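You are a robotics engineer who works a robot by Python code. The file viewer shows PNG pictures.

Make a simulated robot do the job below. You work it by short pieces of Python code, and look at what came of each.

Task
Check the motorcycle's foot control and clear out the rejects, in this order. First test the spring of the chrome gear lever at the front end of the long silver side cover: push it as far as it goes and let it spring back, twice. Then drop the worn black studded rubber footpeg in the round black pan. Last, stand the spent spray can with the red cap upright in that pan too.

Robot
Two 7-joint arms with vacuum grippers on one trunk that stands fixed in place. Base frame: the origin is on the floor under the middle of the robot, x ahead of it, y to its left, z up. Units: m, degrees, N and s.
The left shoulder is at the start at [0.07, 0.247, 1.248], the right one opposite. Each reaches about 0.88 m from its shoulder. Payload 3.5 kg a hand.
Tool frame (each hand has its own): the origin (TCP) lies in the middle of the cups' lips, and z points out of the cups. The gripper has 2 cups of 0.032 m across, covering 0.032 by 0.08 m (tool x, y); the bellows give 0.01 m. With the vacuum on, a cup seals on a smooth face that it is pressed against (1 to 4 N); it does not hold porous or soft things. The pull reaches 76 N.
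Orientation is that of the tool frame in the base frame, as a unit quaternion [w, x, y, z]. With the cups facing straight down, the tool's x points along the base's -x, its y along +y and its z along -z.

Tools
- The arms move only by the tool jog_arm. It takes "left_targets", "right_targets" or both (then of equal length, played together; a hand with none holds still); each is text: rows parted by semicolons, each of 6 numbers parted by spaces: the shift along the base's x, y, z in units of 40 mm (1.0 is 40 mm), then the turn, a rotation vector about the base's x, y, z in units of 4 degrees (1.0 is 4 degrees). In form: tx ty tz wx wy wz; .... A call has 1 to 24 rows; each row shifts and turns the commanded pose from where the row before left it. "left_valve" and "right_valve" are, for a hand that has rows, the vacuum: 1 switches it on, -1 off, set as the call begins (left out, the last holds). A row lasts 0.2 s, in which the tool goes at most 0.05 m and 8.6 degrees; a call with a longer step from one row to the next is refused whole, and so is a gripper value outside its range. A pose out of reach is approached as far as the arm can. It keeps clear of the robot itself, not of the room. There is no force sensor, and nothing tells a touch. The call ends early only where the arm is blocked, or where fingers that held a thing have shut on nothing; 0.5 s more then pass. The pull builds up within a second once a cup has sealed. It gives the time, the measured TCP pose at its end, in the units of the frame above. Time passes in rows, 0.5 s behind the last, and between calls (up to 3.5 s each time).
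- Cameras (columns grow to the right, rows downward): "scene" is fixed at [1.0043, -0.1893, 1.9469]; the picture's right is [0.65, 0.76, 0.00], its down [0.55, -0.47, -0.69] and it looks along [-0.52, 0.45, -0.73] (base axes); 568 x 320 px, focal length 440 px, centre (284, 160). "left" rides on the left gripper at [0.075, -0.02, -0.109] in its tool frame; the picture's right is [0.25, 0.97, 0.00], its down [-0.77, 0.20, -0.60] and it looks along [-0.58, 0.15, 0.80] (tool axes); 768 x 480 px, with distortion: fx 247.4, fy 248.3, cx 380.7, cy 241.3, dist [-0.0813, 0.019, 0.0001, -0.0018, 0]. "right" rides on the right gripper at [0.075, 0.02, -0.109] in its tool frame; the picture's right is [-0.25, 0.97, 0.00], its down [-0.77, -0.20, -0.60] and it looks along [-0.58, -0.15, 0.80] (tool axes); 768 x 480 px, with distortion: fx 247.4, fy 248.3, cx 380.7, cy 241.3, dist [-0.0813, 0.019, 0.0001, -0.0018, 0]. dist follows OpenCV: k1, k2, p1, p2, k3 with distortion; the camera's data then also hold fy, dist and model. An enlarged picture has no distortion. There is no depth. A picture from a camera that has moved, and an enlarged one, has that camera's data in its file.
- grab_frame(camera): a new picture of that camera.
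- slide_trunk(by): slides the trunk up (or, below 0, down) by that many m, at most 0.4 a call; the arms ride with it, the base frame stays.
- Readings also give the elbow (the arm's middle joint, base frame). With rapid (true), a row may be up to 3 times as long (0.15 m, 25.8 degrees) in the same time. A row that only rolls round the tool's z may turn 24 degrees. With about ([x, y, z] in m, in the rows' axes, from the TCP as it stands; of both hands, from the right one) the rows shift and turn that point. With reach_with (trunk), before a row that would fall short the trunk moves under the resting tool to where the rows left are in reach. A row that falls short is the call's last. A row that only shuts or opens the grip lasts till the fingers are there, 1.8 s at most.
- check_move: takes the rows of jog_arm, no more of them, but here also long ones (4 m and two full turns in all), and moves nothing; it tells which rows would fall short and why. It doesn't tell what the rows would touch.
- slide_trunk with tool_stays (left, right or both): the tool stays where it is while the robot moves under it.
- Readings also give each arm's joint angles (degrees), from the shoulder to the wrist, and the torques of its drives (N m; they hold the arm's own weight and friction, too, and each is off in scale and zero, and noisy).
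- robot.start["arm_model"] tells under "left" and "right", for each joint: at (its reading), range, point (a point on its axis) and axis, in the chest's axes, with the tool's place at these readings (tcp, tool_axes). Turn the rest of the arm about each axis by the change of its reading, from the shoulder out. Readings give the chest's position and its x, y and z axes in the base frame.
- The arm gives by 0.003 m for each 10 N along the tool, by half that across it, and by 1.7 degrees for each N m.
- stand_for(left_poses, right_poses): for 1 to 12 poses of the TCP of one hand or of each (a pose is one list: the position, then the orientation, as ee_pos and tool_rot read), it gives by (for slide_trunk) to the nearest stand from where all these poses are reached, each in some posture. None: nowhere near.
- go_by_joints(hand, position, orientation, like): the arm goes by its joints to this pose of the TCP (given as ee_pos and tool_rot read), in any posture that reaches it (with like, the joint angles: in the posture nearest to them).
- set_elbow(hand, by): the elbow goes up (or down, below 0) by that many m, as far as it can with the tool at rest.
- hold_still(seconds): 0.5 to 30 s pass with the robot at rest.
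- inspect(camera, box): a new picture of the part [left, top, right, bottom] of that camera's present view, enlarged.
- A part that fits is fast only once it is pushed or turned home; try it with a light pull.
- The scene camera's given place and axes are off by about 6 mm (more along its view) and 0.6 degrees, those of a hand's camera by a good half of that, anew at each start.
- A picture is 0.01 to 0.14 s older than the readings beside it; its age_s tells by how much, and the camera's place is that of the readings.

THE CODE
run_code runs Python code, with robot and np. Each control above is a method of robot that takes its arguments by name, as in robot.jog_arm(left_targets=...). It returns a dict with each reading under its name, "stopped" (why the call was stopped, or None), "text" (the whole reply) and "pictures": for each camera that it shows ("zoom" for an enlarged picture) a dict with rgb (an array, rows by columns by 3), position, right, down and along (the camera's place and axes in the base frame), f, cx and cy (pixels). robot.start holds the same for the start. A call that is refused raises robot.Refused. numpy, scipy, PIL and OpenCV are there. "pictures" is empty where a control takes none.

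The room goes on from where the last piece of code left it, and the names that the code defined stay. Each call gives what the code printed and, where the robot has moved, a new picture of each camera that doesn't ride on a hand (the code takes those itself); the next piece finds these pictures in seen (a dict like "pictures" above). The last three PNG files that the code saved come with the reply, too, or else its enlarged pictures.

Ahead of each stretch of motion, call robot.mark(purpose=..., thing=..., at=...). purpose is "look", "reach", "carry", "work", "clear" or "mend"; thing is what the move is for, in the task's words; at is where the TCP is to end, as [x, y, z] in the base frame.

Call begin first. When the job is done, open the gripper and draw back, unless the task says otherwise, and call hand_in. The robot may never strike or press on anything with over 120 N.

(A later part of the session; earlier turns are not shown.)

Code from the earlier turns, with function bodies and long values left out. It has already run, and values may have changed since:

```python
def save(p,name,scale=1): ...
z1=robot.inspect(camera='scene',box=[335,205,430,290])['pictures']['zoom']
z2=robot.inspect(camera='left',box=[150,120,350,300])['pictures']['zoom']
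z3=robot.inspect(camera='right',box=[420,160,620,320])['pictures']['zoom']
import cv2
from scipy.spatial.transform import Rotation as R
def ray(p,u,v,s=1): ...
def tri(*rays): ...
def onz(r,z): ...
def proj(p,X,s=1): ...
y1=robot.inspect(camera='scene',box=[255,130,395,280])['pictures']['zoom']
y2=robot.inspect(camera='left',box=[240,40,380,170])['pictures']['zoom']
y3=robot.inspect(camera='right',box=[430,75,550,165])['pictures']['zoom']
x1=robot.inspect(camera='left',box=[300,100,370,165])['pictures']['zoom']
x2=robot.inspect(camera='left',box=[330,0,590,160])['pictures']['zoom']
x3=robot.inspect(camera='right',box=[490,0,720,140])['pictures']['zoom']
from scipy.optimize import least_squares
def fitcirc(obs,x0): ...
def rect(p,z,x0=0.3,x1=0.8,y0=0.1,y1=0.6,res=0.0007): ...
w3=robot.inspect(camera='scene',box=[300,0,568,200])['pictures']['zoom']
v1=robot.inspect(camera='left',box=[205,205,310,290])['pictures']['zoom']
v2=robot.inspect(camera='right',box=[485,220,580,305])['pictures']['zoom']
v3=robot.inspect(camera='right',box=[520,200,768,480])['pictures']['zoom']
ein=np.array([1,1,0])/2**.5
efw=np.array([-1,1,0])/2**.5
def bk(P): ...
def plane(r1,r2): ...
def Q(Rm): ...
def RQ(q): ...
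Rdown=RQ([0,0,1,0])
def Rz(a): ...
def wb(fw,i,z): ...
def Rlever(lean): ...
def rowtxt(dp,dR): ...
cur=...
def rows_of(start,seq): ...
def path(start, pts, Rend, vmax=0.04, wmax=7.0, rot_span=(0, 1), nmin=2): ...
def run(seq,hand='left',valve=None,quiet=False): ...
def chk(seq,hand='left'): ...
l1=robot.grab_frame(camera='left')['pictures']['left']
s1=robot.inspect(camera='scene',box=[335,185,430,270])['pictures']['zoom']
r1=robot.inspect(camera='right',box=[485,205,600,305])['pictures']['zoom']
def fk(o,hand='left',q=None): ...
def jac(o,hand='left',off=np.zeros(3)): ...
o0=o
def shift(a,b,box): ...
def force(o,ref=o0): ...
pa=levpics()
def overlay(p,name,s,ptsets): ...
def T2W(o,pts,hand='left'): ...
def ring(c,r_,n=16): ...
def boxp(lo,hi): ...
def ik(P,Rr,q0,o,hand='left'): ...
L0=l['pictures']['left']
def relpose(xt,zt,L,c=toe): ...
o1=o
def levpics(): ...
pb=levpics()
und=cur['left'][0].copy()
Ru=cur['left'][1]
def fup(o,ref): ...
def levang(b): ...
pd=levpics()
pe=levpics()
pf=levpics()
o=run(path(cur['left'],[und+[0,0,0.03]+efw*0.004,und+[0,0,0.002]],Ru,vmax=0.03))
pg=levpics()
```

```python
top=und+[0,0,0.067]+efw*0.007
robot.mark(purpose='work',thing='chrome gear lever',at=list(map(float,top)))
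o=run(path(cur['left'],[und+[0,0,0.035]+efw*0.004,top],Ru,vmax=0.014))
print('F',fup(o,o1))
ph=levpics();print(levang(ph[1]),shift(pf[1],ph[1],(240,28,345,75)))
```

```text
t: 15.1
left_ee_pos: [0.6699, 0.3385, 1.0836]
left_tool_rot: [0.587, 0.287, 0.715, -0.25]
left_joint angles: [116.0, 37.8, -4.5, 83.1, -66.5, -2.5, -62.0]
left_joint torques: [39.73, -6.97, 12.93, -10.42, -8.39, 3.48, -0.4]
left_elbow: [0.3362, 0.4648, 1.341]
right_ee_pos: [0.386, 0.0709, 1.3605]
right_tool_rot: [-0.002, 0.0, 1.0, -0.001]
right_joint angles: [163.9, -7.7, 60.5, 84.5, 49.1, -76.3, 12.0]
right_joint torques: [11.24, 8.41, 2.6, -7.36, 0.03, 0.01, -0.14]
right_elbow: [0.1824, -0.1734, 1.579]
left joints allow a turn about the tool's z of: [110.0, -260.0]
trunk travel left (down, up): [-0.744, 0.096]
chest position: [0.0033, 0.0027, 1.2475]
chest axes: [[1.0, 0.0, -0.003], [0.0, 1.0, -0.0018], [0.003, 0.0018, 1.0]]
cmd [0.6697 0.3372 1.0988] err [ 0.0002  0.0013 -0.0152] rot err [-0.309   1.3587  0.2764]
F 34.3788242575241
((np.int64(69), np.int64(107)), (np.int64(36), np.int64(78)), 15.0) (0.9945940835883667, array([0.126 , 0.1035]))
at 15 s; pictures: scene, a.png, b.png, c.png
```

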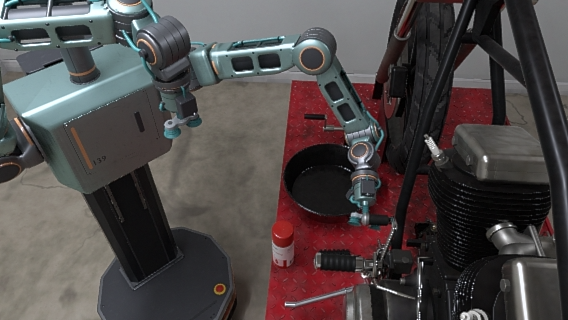

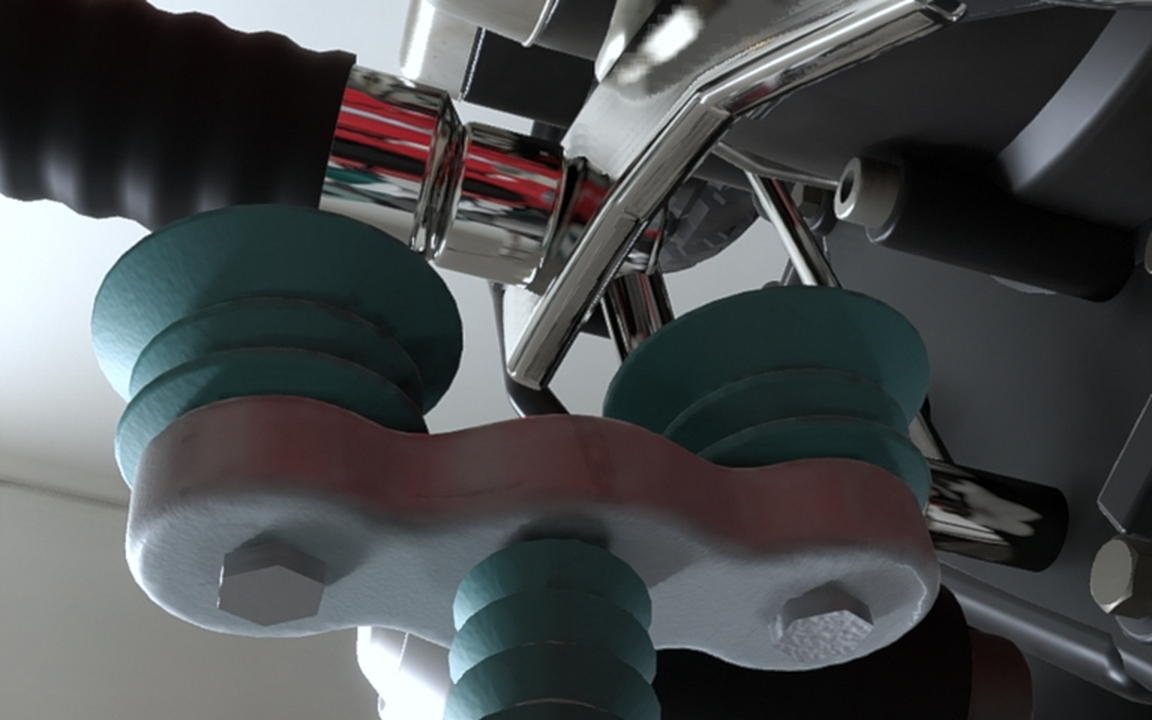

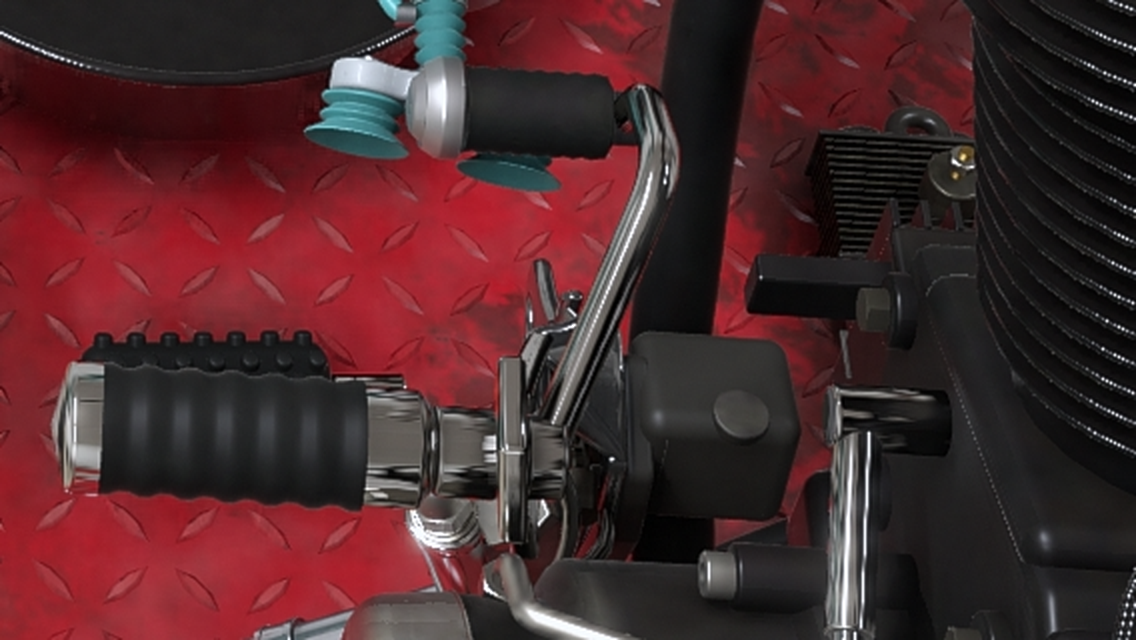

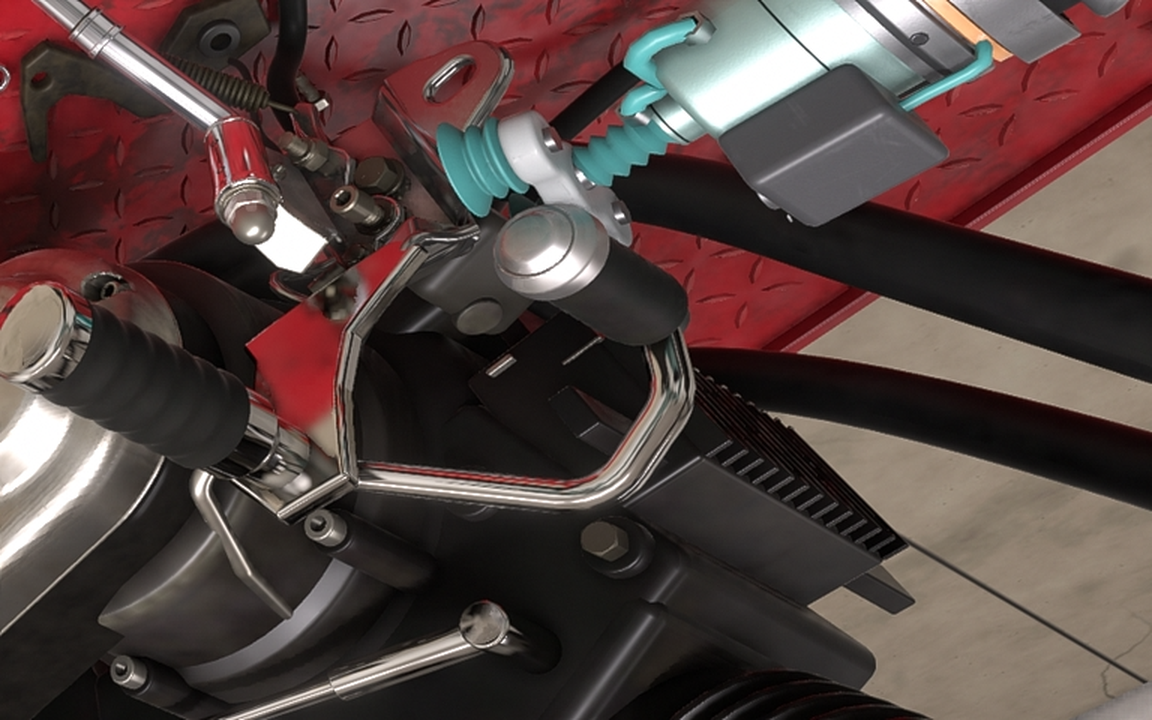

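```python
SB=[tri(ray(x1,*a,1.5),ray(y3,*b,1.5)) for a,b in zip([(423,207),(538,352),(645,490),(476,210),(589,355),(695,492)],[(563,434),(651,485),(732,533),(600,418),(686,469),(768,518)])]
for s in SB: print(s)
S=np.array([s[0] for s in SB]);pc_=S.mean(0);ax=(S[2]-S[0]+S[5]-S[3]);ax/=np.linalg.norm(ax);print(pc_,ax,np.degrees(np.arctan2(ax[1],ax[0]))-90)
yawp=np.degrees(np.arctan2(ax[1],ax[0]))-90
Rp=Rz(yawp)*Rdown
hov=np.array([pc_[0],pc_[1],0.80])
s_a=[(und+[0,0,0.052]+efw*0.006,Ru),(und+[0,0,0.027]+efw*0.004,Ru),(und+[0,0,0.002]+efw*0.004,Ru),(und+[0,0,-0.016]+efw*0.016-ein*0.004,Ru)]
s_b=path(s_a[-1],[wb(-0.14,0.68,0.95),hov],Rp,vmax=0.04,wmax=8.0,rot_span=(0.0,0.95))
seq=s_a+s_b;chk(seq)
q=np.array(o['left_joint angles'])
for P,Rr in seq[::2]+[(hov-[0,0,0.06],Rp)]:
    q,e=ik(P,Rr,q,o1);print(bk(P).round(3),q.round(0),round(e,2),[bk(x).round(3) for x in fk(o1,'left',q)[0][3:6]])
```

```text
(array([0.5302, 0.3499, 0.74  ]), [0.0008, 0.0008])
(array([0.5569, 0.3826, 0.7413]), [0.0012, 0.0012])
(array([0.5843, 0.4149, 0.7396]), [0.0009, 0.0009])
(array([0.5275, 0.363 , 0.741 ]), [0.001, 0.001])
(array([0.5544, 0.3955, 0.741 ]), [0.0012, 0.0012])
(array([0.5816, 0.4279, 0.74  ]), [0.0011, 0.0011])
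[0.5558 0.389  0.7405] [ 0.6399  0.7684 -0.0078] -39.787454730762676
17 every row is in reach
[-0.236  0.712  1.084] [114.  38.  -3.  81. -67.  -2. -63.] 0.0 [array([0.091, 0.57 , 1.336]), array([0.028, 0.709, 1.129]), array([-0.049,  0.712,  1.117])]
[-0.238  0.712  1.034] [105.  38.   0.  76. -69.  -1. -64.] 0.0 [array([0.081, 0.577, 1.293]), array([0.026, 0.711, 1.08 ]), array([-0.051,  0.712,  1.067])]
[-0.221  0.706  1.012] [104.  38.  -2.  77. -69.  -1. -66.] 0.0 [array([0.085, 0.578, 1.288]), array([0.041, 0.705, 1.068]), array([-0.035,  0.706,  1.052])]
[-0.194  0.697  0.986] [111.  35. -11.  85. -62.  -2. -66.] 0.0 [array([0.074, 0.57 , 1.325]), array([0.049, 0.692, 1.099]), array([-0.022,  0.695,  1.067])]
[-0.167  0.688  0.949] [114.  28. -17.  90. -52.  -3. -63.] 0.0 [array([0.044, 0.558, 1.349]), array([0.037, 0.681, 1.123]), array([-0.023,  0.685,  1.073])]
[-0.147  0.68   0.908] [113.  21. -20.  91. -42.  -5. -58.] 0.0 [array([0.001, 0.543, 1.353]), array([0.004, 0.671, 1.129]), array([-0.041,  0.677,  1.066])]
[-0.132  0.674  0.865] [109.  13. -21.  89. -32.  -9. -50.] 0.0 [array([-0.046,  0.526,  1.336]), array([-0.042,  0.661,  1.116]), array([-0.072,  0.672,  1.045])]
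[-0.121  0.67   0.82 ] [102.   6. -22.  82. -23. -18. -43.] 0.0 [array([-0.088,  0.508,  1.297]), array([-0.093,  0.651,  1.083]), array([-0.113,  0.669,  1.01 ])]
[-0.118  0.668  0.8  ] [ 99.   5. -21.  79. -21. -19. -41.] 0.0 [array([-0.093,  0.506,  1.278]), array([-0.1  ,  0.649,  1.063]), array([-0.118,  0.668,  0.99 ])]
[-0.118  0.668  0.74 ] [ 90.   7. -19.  70. -20. -19. -40.] 0.0 [array([-0.087,  0.511,  1.22 ]), array([-0.1  ,  0.65 ,  1.003]), array([-0.118,  0.668,  0.93 ])]
at 15 s; pictures: scene
```

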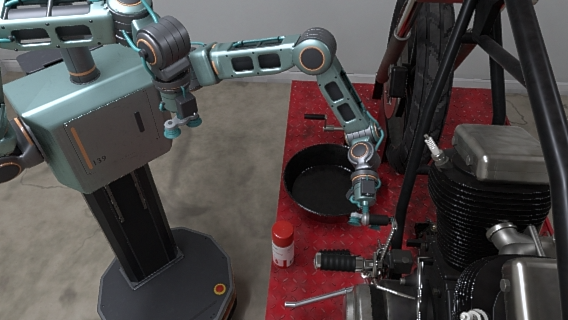

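```python
robot.mark(purpose='clear',thing='chrome gear lever (let it spring back)',at=list(map(float,s_a[-1][0])))
o=run(s_a,quiet=True)
b=robot.inspect(camera='scene',box=[335,205,430,290])['pictures']['zoom'];print(levang(b))
hov=np.array([pc_[0],pc_[1],0.785])
robot.mark(purpose='reach',thing='worn black studded rubber footpeg',at=[float(pc_[0]),float(pc_[1]),0.737])
o=run(path(cur['left'],[wb(-0.14,0.68,0.95),hov],Rp,vmax=0.04,wmax=8.0,rot_span=(0.0,0.92)));o2=o
l2=robot.grab_frame(camera='left')['pictures']['left'];save(l2,'a.png',1.5)
l2z=robot.inspect(camera='left',box=[290,140,490,280])['pictures']['zoom'];save(l2z,'b.png',1.5)
r2z=robot.inspect(camera='right',box=[450,85,570,175])['pictures']['zoom'];save(r2z,'c.png',1.5)
```

```text
cmd [0.6605 0.3407 1.0158] err [ 0.0012 -0.0003 -0.0018] rot err [-0.3292 -0.1103 -0.0698]
((np.int64(69), np.int64(107)), (np.int64(69), np.int64(108)), -0.2)
t: 19.7
left_ee_pos: [0.5577, 0.3886, 0.7844]
left_tool_rot: [0.0, 0.339, 0.941, -0.001]
left_joint angles: [97.3, 6.1, -20.2, 77.2, -20.5, -19.4, -41.3]
left_joint torques: [22.32, -1.27, -3.32, -2.22, 0.12, -0.01, -0.12]
left_elbow: [0.4275, 0.295, 1.2643]
right_ee_pos: [0.3824, 0.0683, 1.3608]
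right_tool_rot: [0.0, -0.001, 1.0, 0.0]
right_joint angles: [163.8, -7.6, 60.6, 84.6, 49.1, -76.2, 12.1]
right_joint torques: [10.47, 9.24, 2.68, -7.16, 0.06, 0.1, -0.1]
right_elbow: [0.1816, -0.173, 1.5802]
left joints allow a turn about the tool's z of: [170.0, -270.0]
trunk travel left (down, up): [-0.744, 0.096]
chest position: [-0.0007, -0.0, 1.2471]
chest axes: [[1.0, 0.0, -0.0002], [0.0, 1.0, -0.0001], [0.0002, 0.0001, 1.0]]
cmd [0.5558 0.389  0.785 ] err [ 0.0019 -0.0004 -0.0006] rot err [-0.1077  0.039   0.1638]
at 20 s; pictures: scene, a.png, b.png, c.png
```

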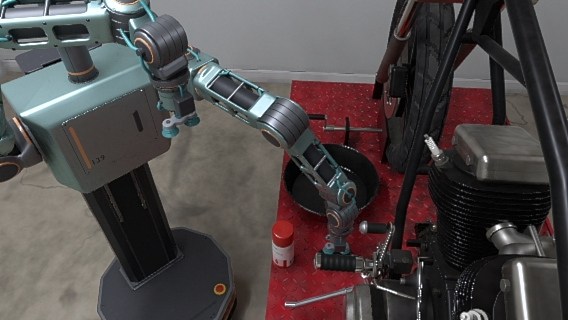

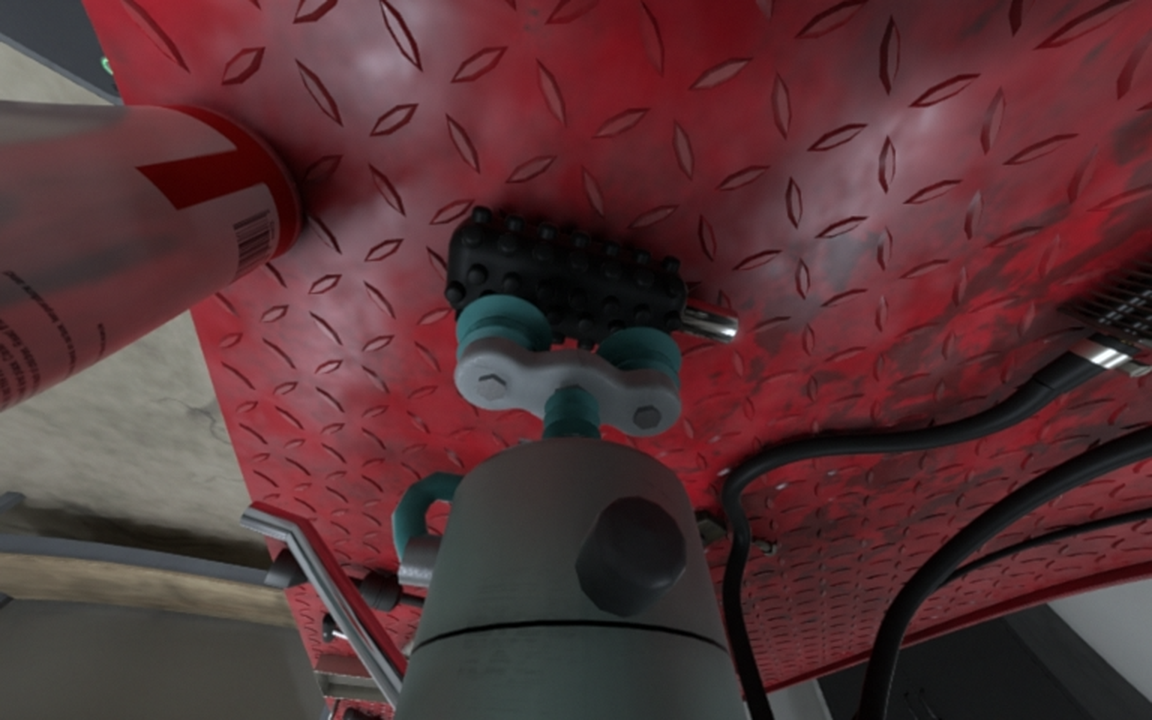

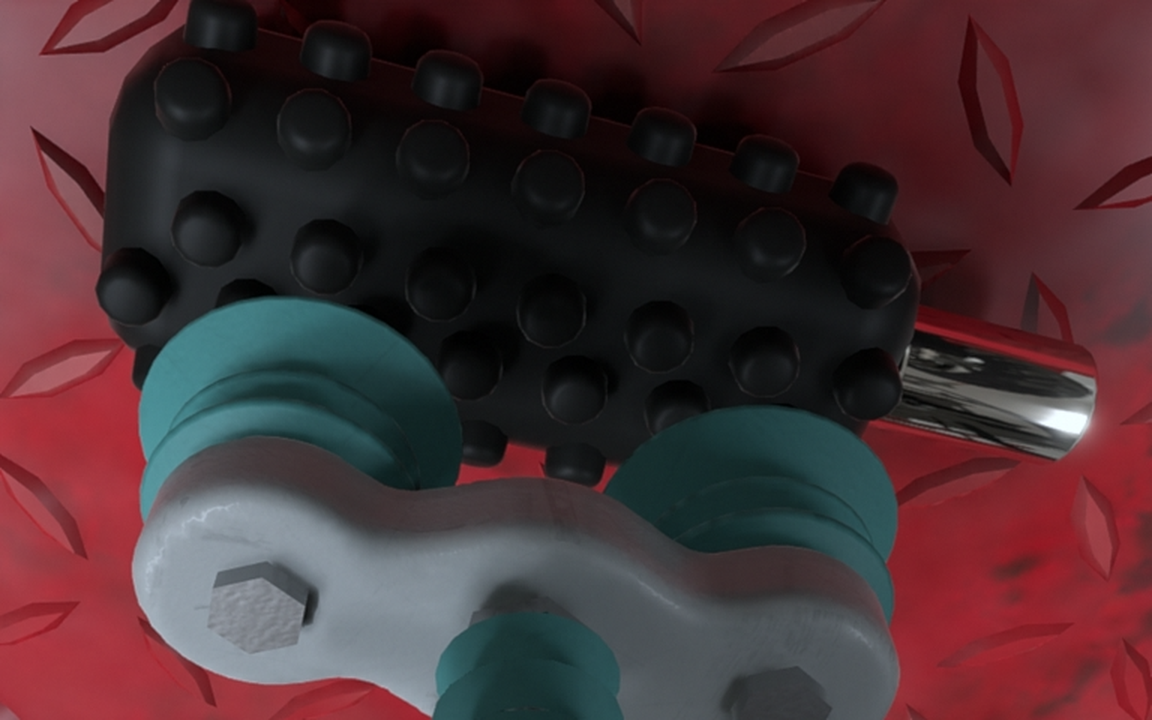

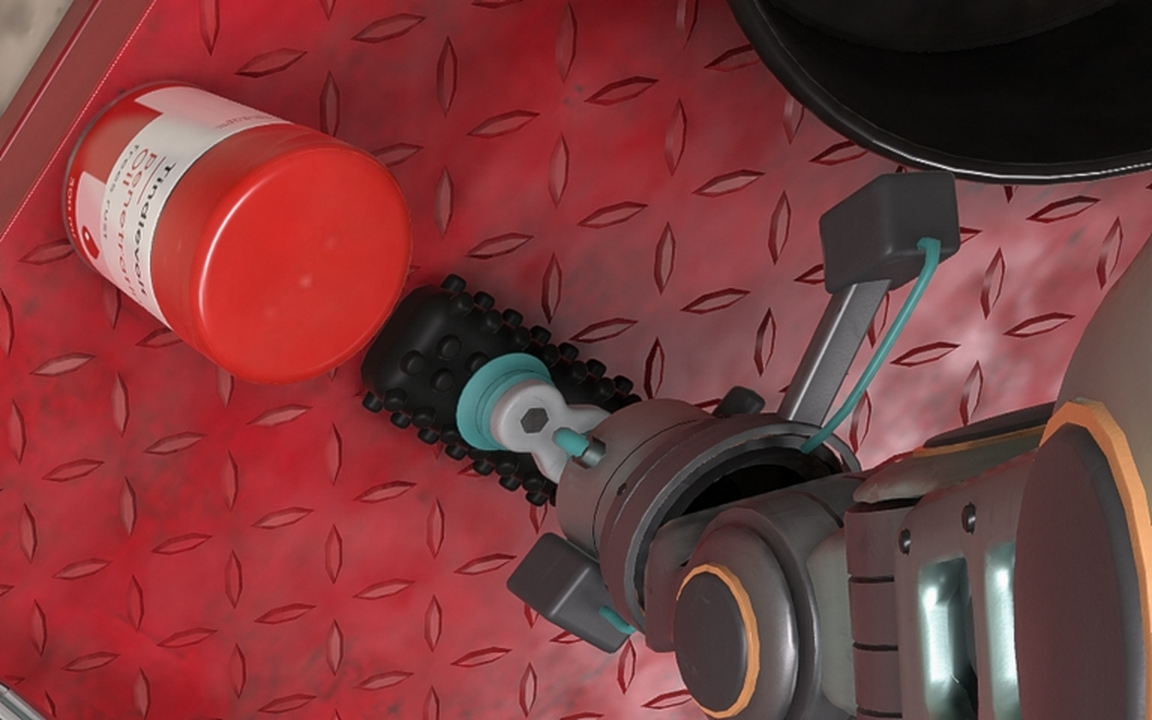

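```python
for a,b,c in [((423,207),(563,434),(127,293)),((574,398),(679,502),(576,398)),((476,210),(600,418),(205,236)),((589,355),(686,469),(551,318)),((695,492),(768,518),(872,392))]:
    print(tri(ray(x1,*a,1.5),ray(y3,*b,1.5),ray(l2z,*c,1.5)),tri(ray(x1,*a,1.5),ray(l2z,*c,1.5)),tri(ray(y3,*b,1.5),ray(l2z,*c,1.5)),onz(ray(l2z,*c,1.5),0.741))
def W(P,Rr,pts): return P+Rr.apply(np.array(pts))
overlay(l2z,'a.png',1.5,[('yellow',W(np.array([pc_[0],pc_[1],0.741]),Rp,ring([0,-0.024,0],0.016)+ring([0,0.024,0],0.016)+[[0,y,0] for y in np.arange(-0.06,0.09,0.01)])),('red',T2W(o,ring([0,-0.024,0],0.016)+ring([0,0.024,0],0.016)))])
```

```text
(array([0.5284, 0.3482, 0.7486]), [0.0033, 0.0014, 0.0022]) (array([0.5241, 0.3543, 0.7647]), [0.0004, 0.0004]) (array([0.5287, 0.3464, 0.7496]), [0.0005, 0.0005]) [0.5318 0.3418 0.741 ]
(array([0.5652, 0.3922, 0.7479]), [0.0031, 0.0015, 0.0028]) (array([0.557 , 0.3961, 0.768 ]), [0.0004, 0.0004]) (array([0.5664, 0.3911, 0.7484]), [0.0016, 0.0016]) [0.5723 0.3899 0.741 ]
(array([0.5261, 0.3613, 0.7484]), [0.0031, 0.0012, 0.0022]) (array([0.5211, 0.3674, 0.7674]), [0.0006, 0.0006]) (array([0.5264, 0.3597, 0.7496]), [0.0005, 0.0005]) [0.5294 0.3559 0.741 ]
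(array([0.5538, 0.3942, 0.7467]), [0.0029, 0.0011, 0.0026]) (array([0.5452, 0.3983, 0.7703]), [0.0006, 0.0006]) (array([0.5546, 0.3931, 0.7478]), [0.0013, 0.0013]) [0.5593 0.3919 0.741 ]
(array([0.5809, 0.4272, 0.7472]), [0.0028, 0.0024, 0.0035]) (array([0.5739, 0.4285, 0.7628]), [0.0011, 0.0011]) (array([0.5826, 0.4267, 0.7467]), [0.0026, 0.0026]) [0.5892 0.4283 0.741 ]
at 20 s; pictures: a.png
```

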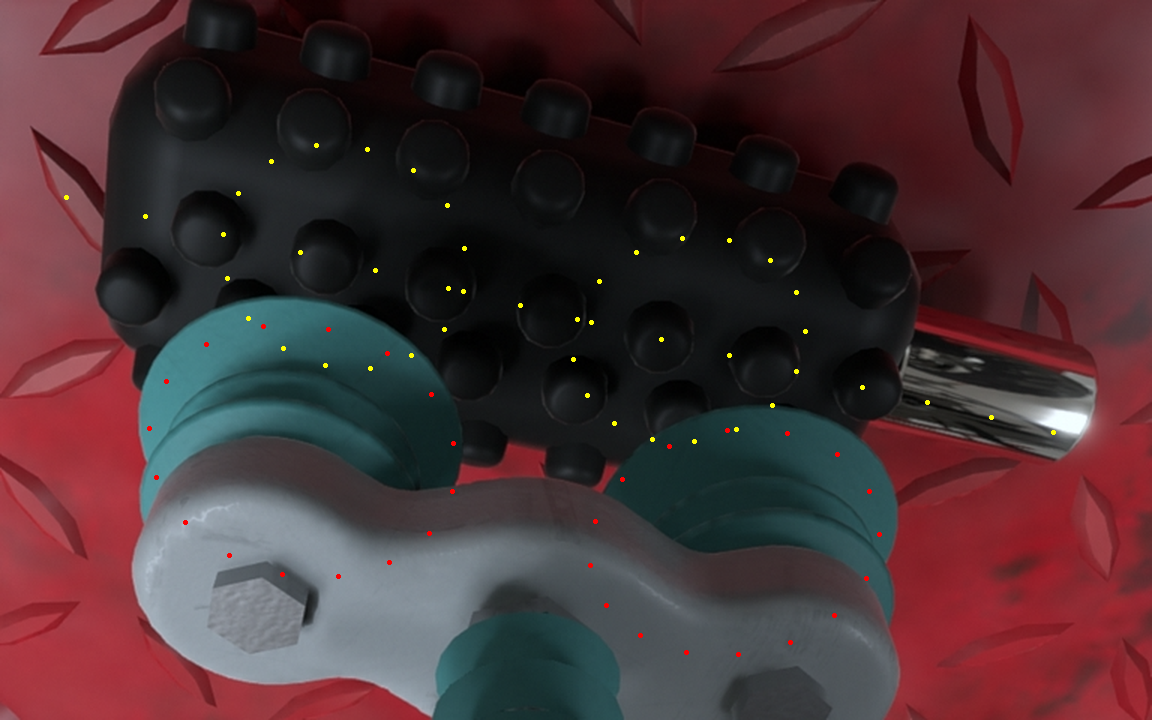

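```python
OBS={ # name: list of (cam, pic, u, v, scale)
'btn':[('l',v1,903,427,1.5),('r',v2,630,302,1.5),('s',z1,740,415,2)],
'sock':[('l',v1,513,620,1.5),('r',v2,409,590,1.5),('s',z1,703,574,2),('l',pd[0],840,240,1.5)],
'sockbolt':[('l',pa[0],726,222,1.5),('r',v2,442,143,1.5),('l',pb[0],902,57,1.5)],
'rivet':[('l',pa[0],711,113,1.5),('r',v2,357,102,1.5),('l',v1,799,145,1.5)],
'plug':[('l',L0,194,457,1),('r',v3,996,632,1.5),('s',w3,683,434,2)],
'can':[('s',y1,391,425,2),('l',y2,370,248,1.5),('r',y3,457,353,1.5)],
'stand':[('l',z2,567,37,1.5),('r',z3,157,52,1.5),('l',l2,245,516,1.5),('l',l1,397,88,1.5)],
'B0':[('l',x1,421,205,1.5),('r',y3,564,434,1.5),('l',l2z,125,294,1.5)],
'B4':[('l',x1,572,398,1.5),('r',y3,680,502,1.5),('l',l2z,575,399,1.5)],
'C0':[('l',x1,474,209,1.5),('r',y3,601,418,1.5),('l',l2z,203,236,1.5)],
'C3':[('l',x1,587,354,1.5),('r',y3,687,469,1.5),('l',l2z,550,319,1.5)],
'C6':[('l',x1,693,492,1.5),('r',y3,769,518,1.5),('l',l2z,872,393,1.5)],
'stub':[('l',x1,773,603,1.5),('r',y3,813,562,1.5),('l',l2z,1075,408,1.5)],
}
def corr(p,x):
    p=dict(p);M=np.array([p['right'],p['down'],p['along']]).T
    p['position']=np.array(p['position'])+M@x[:3];M2=M@R.from_rotvec(x[3:6]).as_matrix()
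    p['right'],p['down'],p['along']=M2.T;return p
names=list(OBS)
lipo=[(280,297),(139,410),(462,440),(400,335),(180,330)];lipi=[(770,406),(897,505),(610,486),(680,422),(860,440)]
def unpack(x): return {'l':x[:6],'r':x[6:12],'s':x[12:18]},x[18],x[19],x[20:].reshape(-1,3)
def res(x):
    C,rc,zb,Xs=unpack(x);out=[]
    for n,P in zip(names,Xs):
        for c,p,u,v,s in OBS[n]:
            a,d=ray(corr(p,C[c]),u,v,s);out+=list(np.cross(P-a,d)/0.001)
    pl=corr(l2z,C['l']);Rt=RQ(o2['left_tool_rot']);t=np.array(o2['left_ee_pos'])
    for yy,pp in((-0.024,lipo),(0.024,lipi)):
        for u,v in pp:
            a,d=ray(pl,u,v,1.5);P=onz((Rt.inv().apply(a-t),Rt.inv().apply(d)),0);out.append((np.hypot(P[0],P[1]-yy)-rc)/0.0003)
    for c,p,u,v,s,oo,yy,sg in [('l',l2z,257,615,1.5,o2,-0.024,0.0004),('l',l2,647,419,1.5,o2,0.024,0.0005),('r',r1,703,270,1.5,o0,-0.024,.001),('s',s1,384,144,2,o0,-0.024,.001),('s',s1,542,154,2,o0,0.024,.001),('r',r2z,535,420,1.5,o2,-0.024,.001)]:
        a,d=ray(corr(p,C[c]),u,v,s);out+=list(np.cross(T2W(oo,[0,yy,-zb])-a,d)/sg)
    for c,k in(('l',.55),('r',.55),('s',1)): out+=list(C[c][:3]/(0.005*k))+list(C[c][3:]/np.radians(0.5*k))
    out.append((rc-0.016)/0.001)
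    return np.array(out)
x0=np.r_[np.zeros(18),0.016,0.028,np.concatenate([tri(*[ray(p,u,v,s) for c,p,u,v,s in OBS[n]])[0] for n in names])]
sol=least_squares(res,x0,loss='soft_l1',x_scale=0.001);CAL,rc,zb,Xs=unpack(sol.x)
print(np.sqrt(np.mean(sol.fun**2)),np.abs(sol.fun).max(),rc,zb)
for c in CAL: print(c,CAL[c][:3],np.degrees(CAL[c][3:]))
XX=dict(zip(names,Xs))
for n in names: print(n,XX[n])
axp=XX['C6']-XX['C0'];axp/=np.linalg.norm(axp);pcn=(XX['B0']+XX['C6'])/2;print(pcn,axp,np.degrees(np.arctan2(axp[1],axp[0]))-90, np.cross(XX['stub']-pcn,axp))
```

```text
0.45226808382620975 3.1623840966227554 0.016499795346862207 0.026839905564092017
l [0.0006 0.0016 0.0029] [-0.0384 -0.438  -0.0389]
r [ 0.0015  0.001  -0.    ] [-0.0445  0.1092  0.1069]
s [-0.0021  0.0006  0.002 ] [-0.2048 -0.4395 -0.1221]
btn [0.7749 0.3726 1.0267]
sock [0.8149 0.2894 1.0847]
sockbolt [0.7267 0.3294 0.9972]
rivet [0.7367 0.3215 0.9586]
plug [0.7328 0.3666 1.405 ]
can [0.4547 0.2668 0.896 ]
stand [0.5863 0.1605 0.7828]
B0 [0.5293 0.3482 0.7554]
B4 [0.5649 0.3911 0.7565]
C0 [0.5269 0.3612 0.756 ]
C3 [0.5534 0.3931 0.7562]
C6 [0.58  0.425 0.756]
stub [0.6082 0.451  0.7385]
[0.5547 0.3866 0.7557] [0.6396 0.7687 0.0004] -39.763832723085905 [ 0.0133 -0.0111 -0.    ]
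at 20 s; pictures: none, as the robot has not moved
```

```python
gp=np.array([0.5540,0.3868,0.748])
robot.mark(purpose='reach',thing='worn black studded rubber footpeg',at=list(map(float,gp)))
o=run(path(cur['left'],[gp+[0,0,0.015],gp],Rp,vmax=0.012),valve=1);o3=o
l3z=robot.inspect(camera='left',box=[290,140,490,280])['pictures']['zoom'];save(l3z,'b.png',1.5)
r3z=robot.inspect(camera='right',box=[450,85,570,175])['pictures']['zoom'];save(r3z,'c.png',1.5)
l3=robot.grab_frame(camera='left')['pictures']['left'];save(l3,'a.png',1.5)
```

```text
t: 21.0
left_ee_pos: [0.5576, 0.3862, 0.7585]
left_tool_rot: [0.002, 0.34, 0.941, -0.001]
left_joint angles: [92.8, 6.8, -19.0, 72.6, -20.0, -19.3, -40.6]
left_joint torques: [-28.85, -0.72, 6.0, 10.94, 0.02, 0.07, -0.15]
left_elbow: [0.4238, 0.2986, 1.2381]
right_ee_pos: [0.3786, 0.0667, 1.3633]
right_tool_rot: [0.001, -0.001, 1.0, 0.001]
right_joint angles: [163.7, -7.6, 60.7, 84.7, 49.1, -76.0, 12.2]
right_joint torques: [10.08, 9.35, 2.76, -6.86, 0.07, 0.2, -0.07]
right_elbow: [0.1839, -0.1725, 1.5821]
left joints allow a turn about the tool's z of: [190.0, -280.0]
trunk travel left (down, up): [-0.744, 0.096]
chest position: [-0.0021, -0.0014, 1.2489]
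chest axes: [[1.0, 0.0, 0.0024], [-0.0001, 1.0, 0.0017], [-0.0024, -0.0017, 1.0]]
cmd [0.554  0.3868 0.748 ] err [ 0.0036 -0.0006  0.0105] rot err [-0.1856 -0.1764  0.0561]
at 21 s; pictures: scene, b.png, c.png, a.png
```

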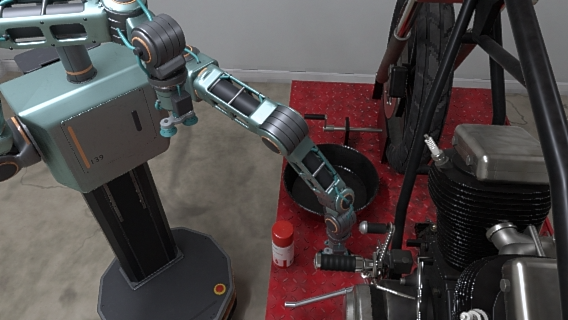

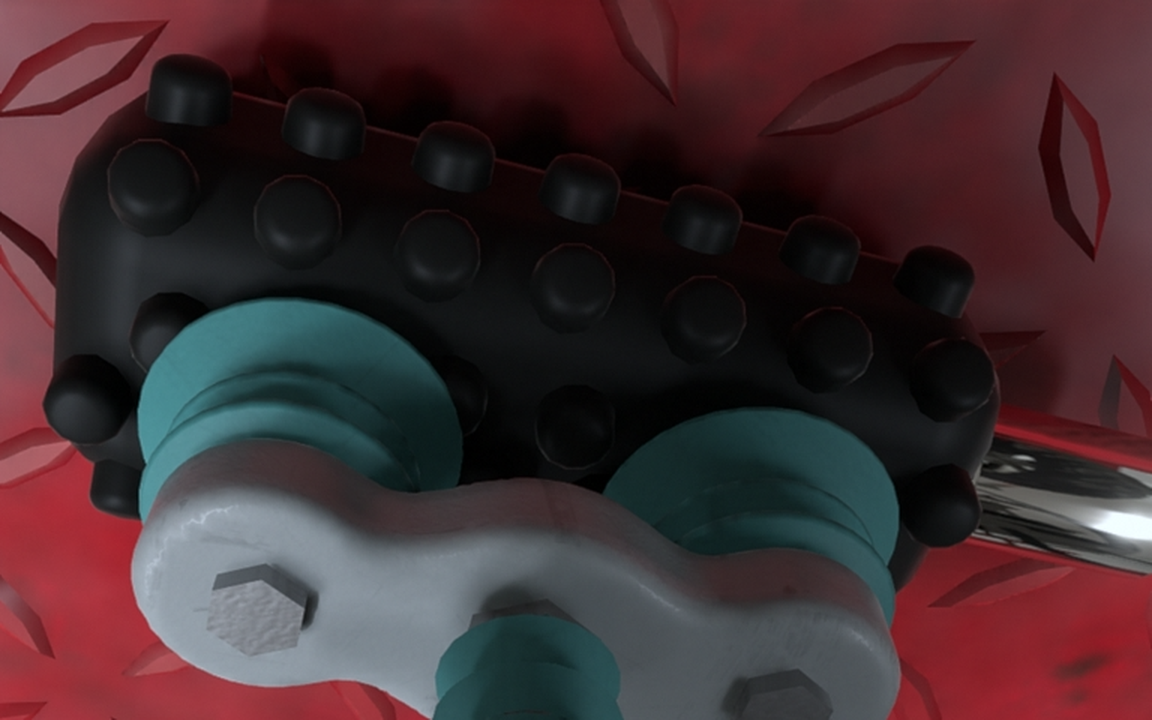

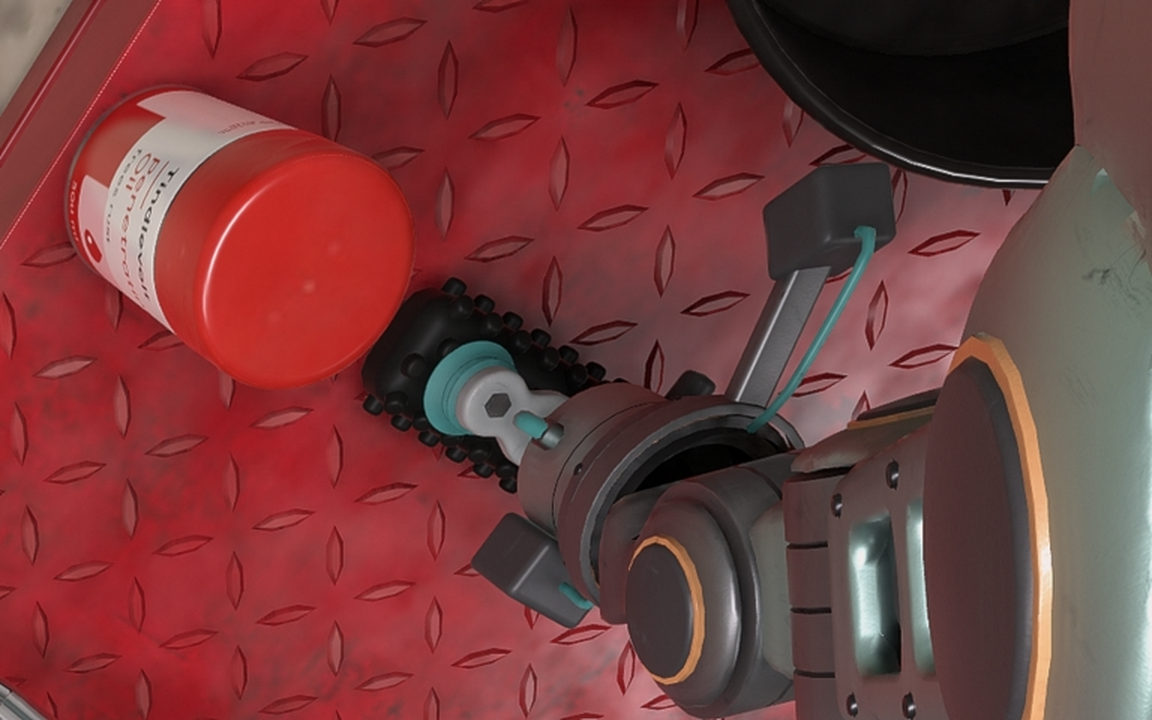

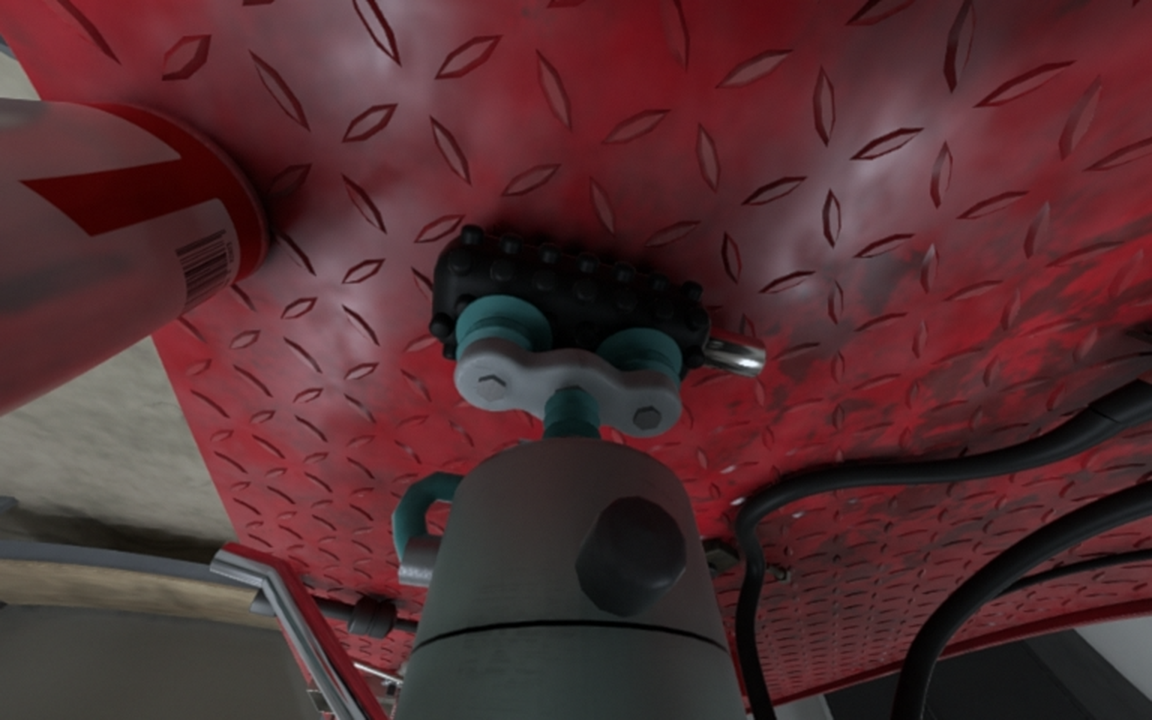

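```python
J=jac(o3);d=np.array(o3['left_joint torques'])-np.array(o2['left_joint torques'])
print('force fit',np.linalg.lstsq(J,d,rcond=None)[:2],J[:,2])
robot.mark(purpose='carry',thing='worn black studded rubber footpeg',at=[0.38,0.62,0.77])
o=run(path(cur['left'],[np.array([0.555,0.388,0.81])],Rp,vmax=0.022));o4=o
l4z=robot.inspect(camera='left',box=[290,140,490,280])['pictures']['zoom'];save(l4z,'b.png',1.5)
l4=robot.grab_frame(camera='left')['pictures']['left'];save(l4,'a.png',1.5)
```

```text
force fit (array([   2.4711,   -0.2942, -107.4923]), array([0.3887])) [ 0.4871 -0.0068 -0.0817 -0.1357 -0.0009 -0.0002  0.    ]
t: 22.7
left_ee_pos: [0.5549, 0.3879, 0.8097]
left_tool_rot: [0.0, 0.341, 0.94, -0.001]
left_joint angles: [101.2, 5.4, -21.0, 80.9, -20.9, -19.7, -41.9]
left_joint torques: [-10.03, -4.09, 8.46, 2.6, -1.81, 1.39, -0.07]
left_elbow: [0.4235, 0.2895, 1.29]
right_ee_pos: [0.3825, 0.0694, 1.3629]
right_tool_rot: [0.0, -0.001, 1.0, 0.0]
right_joint angles: [163.8, -7.7, 60.6, 84.6, 49.1, -76.2, 12.1]
right_joint torques: [10.43, 9.08, 2.81, -7.12, 0.07, 0.12, -0.11]
right_elbow: [0.1833, -0.172, 1.5766]
left joints allow a turn about the tool's z of: [170.0, -270.0]
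trunk travel left (down, up): [-0.744, 0.096]
chest position: [0.0012, 0.0009, 1.2481]
chest axes: [[1.0, 0.0, -0.0003], [0.0, 1.0, -0.0002], [0.0003, 0.0002, 1.0]]
cmd [0.555 0.388 0.81 ] err [-0.0001 -0.0001 -0.0003] rot err [-0.1078  0.039  -0.0906]
at 23 s; pictures: scene, b.png, a.png
```

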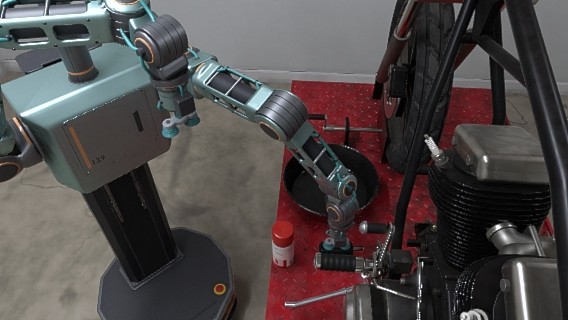

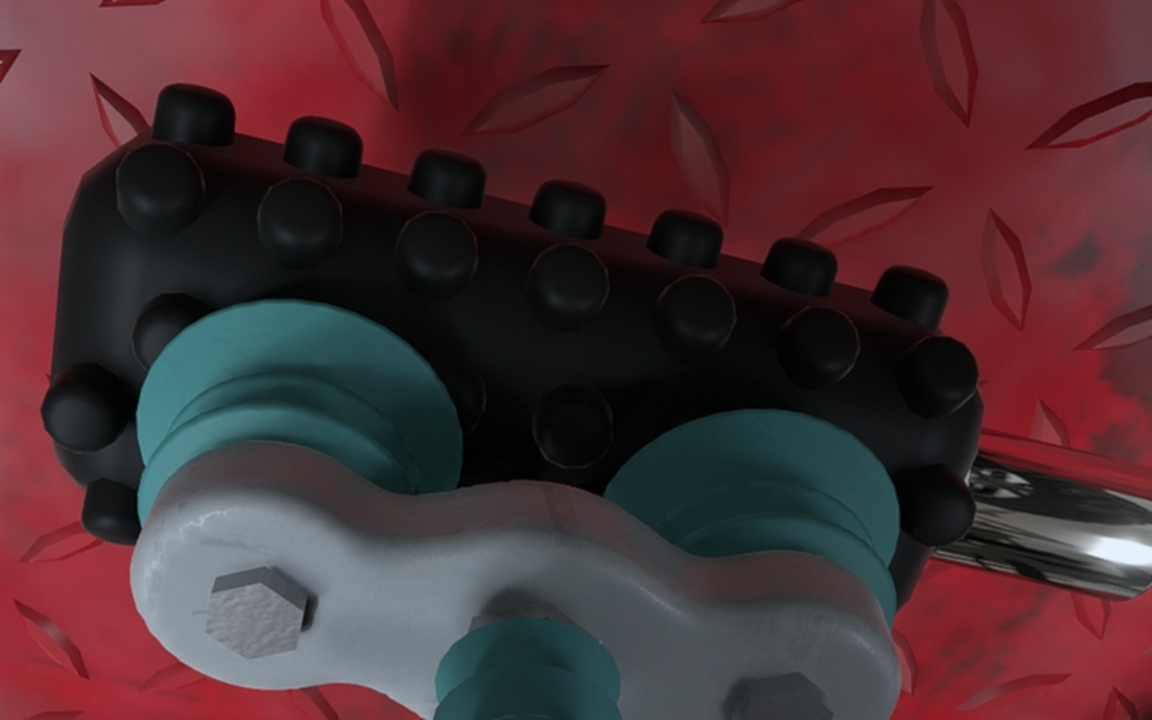

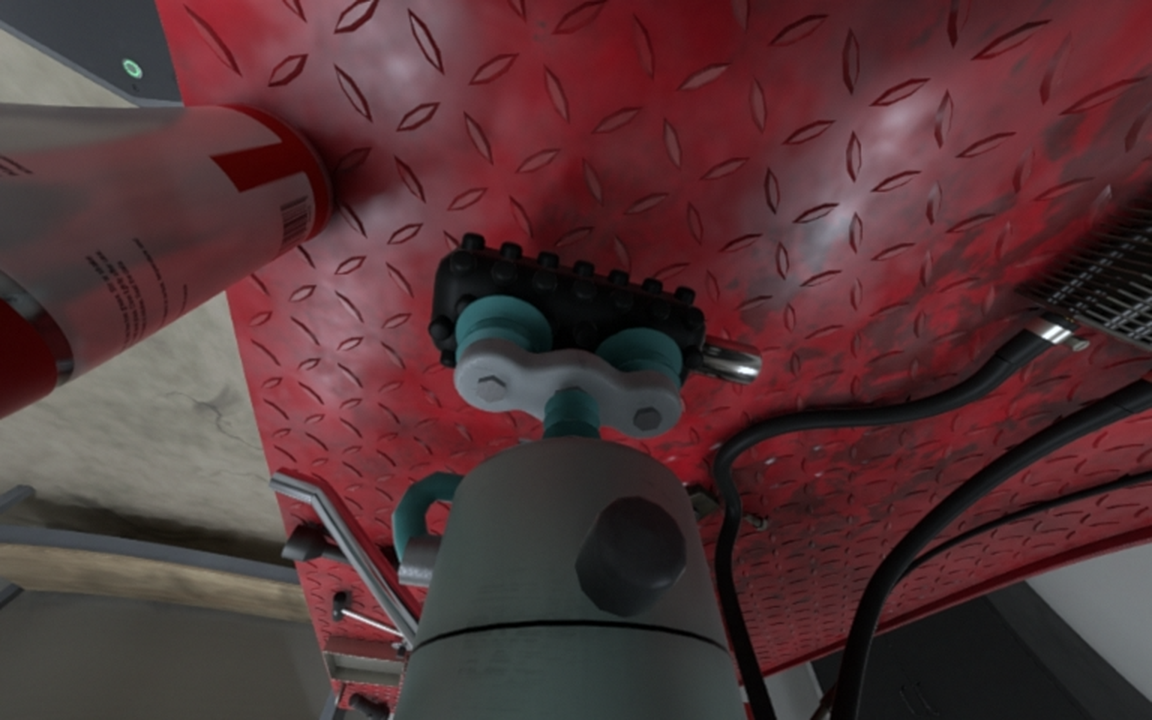

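```python
cl=lambda p:corr(p,CAL['l']);cr=lambda p:corr(p,CAL['r']);cs=lambda p:corr(p,CAL['s'])
rimS=[ray(cs(y1),*p,2) for p in [(390,205),(595,57),(800,220),(595,368),(450,322),(740,333),(450,102),(730,103)]]
rimL=[ray(cl(x2),*p,1.5) for p in [(102,300),(380,639),(725,180),(200,560),(600,540),(140,100),(690,30)]]
rimR=[ray(cr(x3),*p,1.5) for p in [(171,300),(390,546),(700,402),(900,178),(205,80),(245,495)]]
print(fitcirc(rimS+rimL+rimR,[0.4,0.55,0.8,0.16]))
botL=[ray(cl(x2),*p,1.5) for p in [(170,300),(370,561),(612,250),(410,7),(270,68),(540,468)]]
botR=[ray(cr(x3),*p,1.5) for p in [(751,10),(690,175),(600,298),(330,463),(450,425)]]
botS=[ray(cs(y1),*p,2) for p in [(430,245),(500,165),(585,148),(650,160),(745,250)]]
print(fitcirc(botL+botR+botS,[0.4,0.55,0.7,0.13]))
for a,b,c in [((532,169),(530,180),(531,165)),((620,123),(635,127),(606,124)),((685,150),(709,156),(665,149)),((388,189),(365,204),(404,185))]:
    print(tri(ray(cl(l2),*a,1.5),ray(cl(l3),*b,1.5),ray(cl(l4),*c,1.5)))
for zz in (0.70,0.705,0.71,0.715,0.72):
    A=rect(cl(l4),zz,0.48,0.53,0.34,0.44,0.0005);B=rect(cr(y3),zz,0.48,0.53,0.34,0.44,0.0005)
    hp=lambda I:(lambda g:g-cv2.GaussianBlur(g,(0,0),6))(cv2.GaussianBlur(I[...,0].astype(np.float32),(0,0),1.2))
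    print(zz,cv2.phaseCorrelate(hp(A),hp(B)),np.corrcoef(hp(A).ravel(),hp(B).ravel())[0,1])
```

```text
(array([0.3498, 0.5681, 0.8033, 0.1644]), np.float64(0.0042277505351325795))
(array([0.3499, 0.5677, 0.7248, 0.132 ]), np.float64(0.0037780938452800783))
(array([0.5053, 0.3927, 0.7275]), [0.0024, 0.0002, 0.0026])
(array([0.4995, 0.4273, 0.7796]), [0.0023, 0.0012, 0.0014])
(array([0.5211, 0.4483, 0.7419]), [0.0023, 0.0012, 0.002])
(array([0.4853, 0.3205, 0.7019]), [0.0028, 0.0008, 0.002])
0.7 ((7.243608806948146, -8.631555490403606), -0.01363413899033158) 0.005630736039225677
0.705 ((0.34068621847727343, -8.595952633268226), 0.025892714262008665) -0.00971028878483747
0.71 ((-1.8329435413584747, -8.931742633503404), 0.01882733636432224) -0.012602673635021445
0.715 ((0.5809999198933156, 0.09673754722584249), -0.06710922099925853) -0.01915909872372826
0.72 ((1.2954465675811377, -0.8533229554598449), 0.2070078159261633) 0.21783494889330438
at 23 s; pictures: none, as the robot has not moved
```

```python
panc=np.array([0.350,0.568,0]);ex=Rp.as_matrix()[:,0];ey=Rp.as_matrix()[:,1]
dp=panc-ex*0.056-ey*0.012+[0,0,0.766]
p0=cur['left'][0]
seq=path(cur['left'],[np.array([p0[0]-0.01,p0[1]+0.008,0.895]),np.array([dp[0],dp[1],0.905])+ex*0.012,dp],Rp,vmax=0.03)
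for P,_ in seq: print(P.round(3),round(np.hypot(*(P-panc)[:2]),3))
chk(seq)
ok=all(P[2]>0.862 for P,_ in seq if 0.12<np.hypot(*(P-panc)[:2])<0.205);print(ok)
if ok:
    robot.mark(purpose='carry',thing='worn black studded rubber footpeg',at=list(map(float,dp)))
    o=run(seq);o5=o
    l5=robot.grab_frame(camera='left')['pictures']['left'];save(l5,'a.png',1.5)
    s5=robot.inspect(camera='scene',box=[255,130,395,280])['pictures']['zoom']; save(s5,'b.png',2)
    r5=robot.inspect(camera='right',box=[430,0,680,150])['pictures']['zoom']; save(r5,'c.png',1.5)
```

```text
[0.554 0.389 0.818] 0.271
[0.55  0.392 0.836] 0.266
[0.539 0.401 0.86 ] 0.252
[0.522 0.414 0.879] 0.231
[0.503 0.43  0.891] 0.206
[0.481 0.447 0.897] 0.179
[0.459 0.464 0.9  ] 0.151
[0.438 0.482 0.898] 0.123
[0.417 0.498 0.889] 0.097
[0.401 0.511 0.871] 0.076
[0.39  0.519 0.846] 0.063
[0.386 0.523 0.819] 0.058
[0.384 0.524 0.791] 0.056
[0.385 0.523 0.773] 0.057
[0.385 0.523 0.766] 0.057
15 every row is in reach
True
t: 26.0
left_ee_pos: [0.3859, 0.5226, 0.7657]
left_tool_rot: [0.0, 0.339, 0.941, 0.0]
left_joint angles: [97.0, 22.5, -29.8, 94.5, -27.0, -2.5, -64.4]
left_joint torques: [-1.83, -3.7, 11.35, -0.09, -2.65, 0.82, -0.11]
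left_elbow: [0.396, 0.3987, 1.257]
right_ee_pos: [0.3821, 0.069, 1.363]
right_tool_rot: [0.0, -0.001, 1.0, 0.0]
right_joint angles: [163.8, -7.6, 60.6, 84.6, 49.1, -76.2, 12.1]
right_joint torques: [10.41, 8.42, 2.63, -7.26, 0.06, 0.09, -0.1]
right_elbow: [0.1833, -0.172, 1.5766]
left joints allow a turn about the tool's z of: [140.0, -270.0]
trunk travel left (down, up): [-0.744, 0.096]
chest position: [0.0008, 0.0005, 1.2481]
chest axes: [[1.0, 0.0, 0.0], [0.0, 1.0, 0.0], [0.0, 0.0, 1.0]]
cmd [0.3854 0.5229 0.766 ] err [ 0.0005 -0.0003 -0.0003] rot err [-0.      0.      0.1638]
at 26 s; pictures: scene, a.png, b.png, c.png
```

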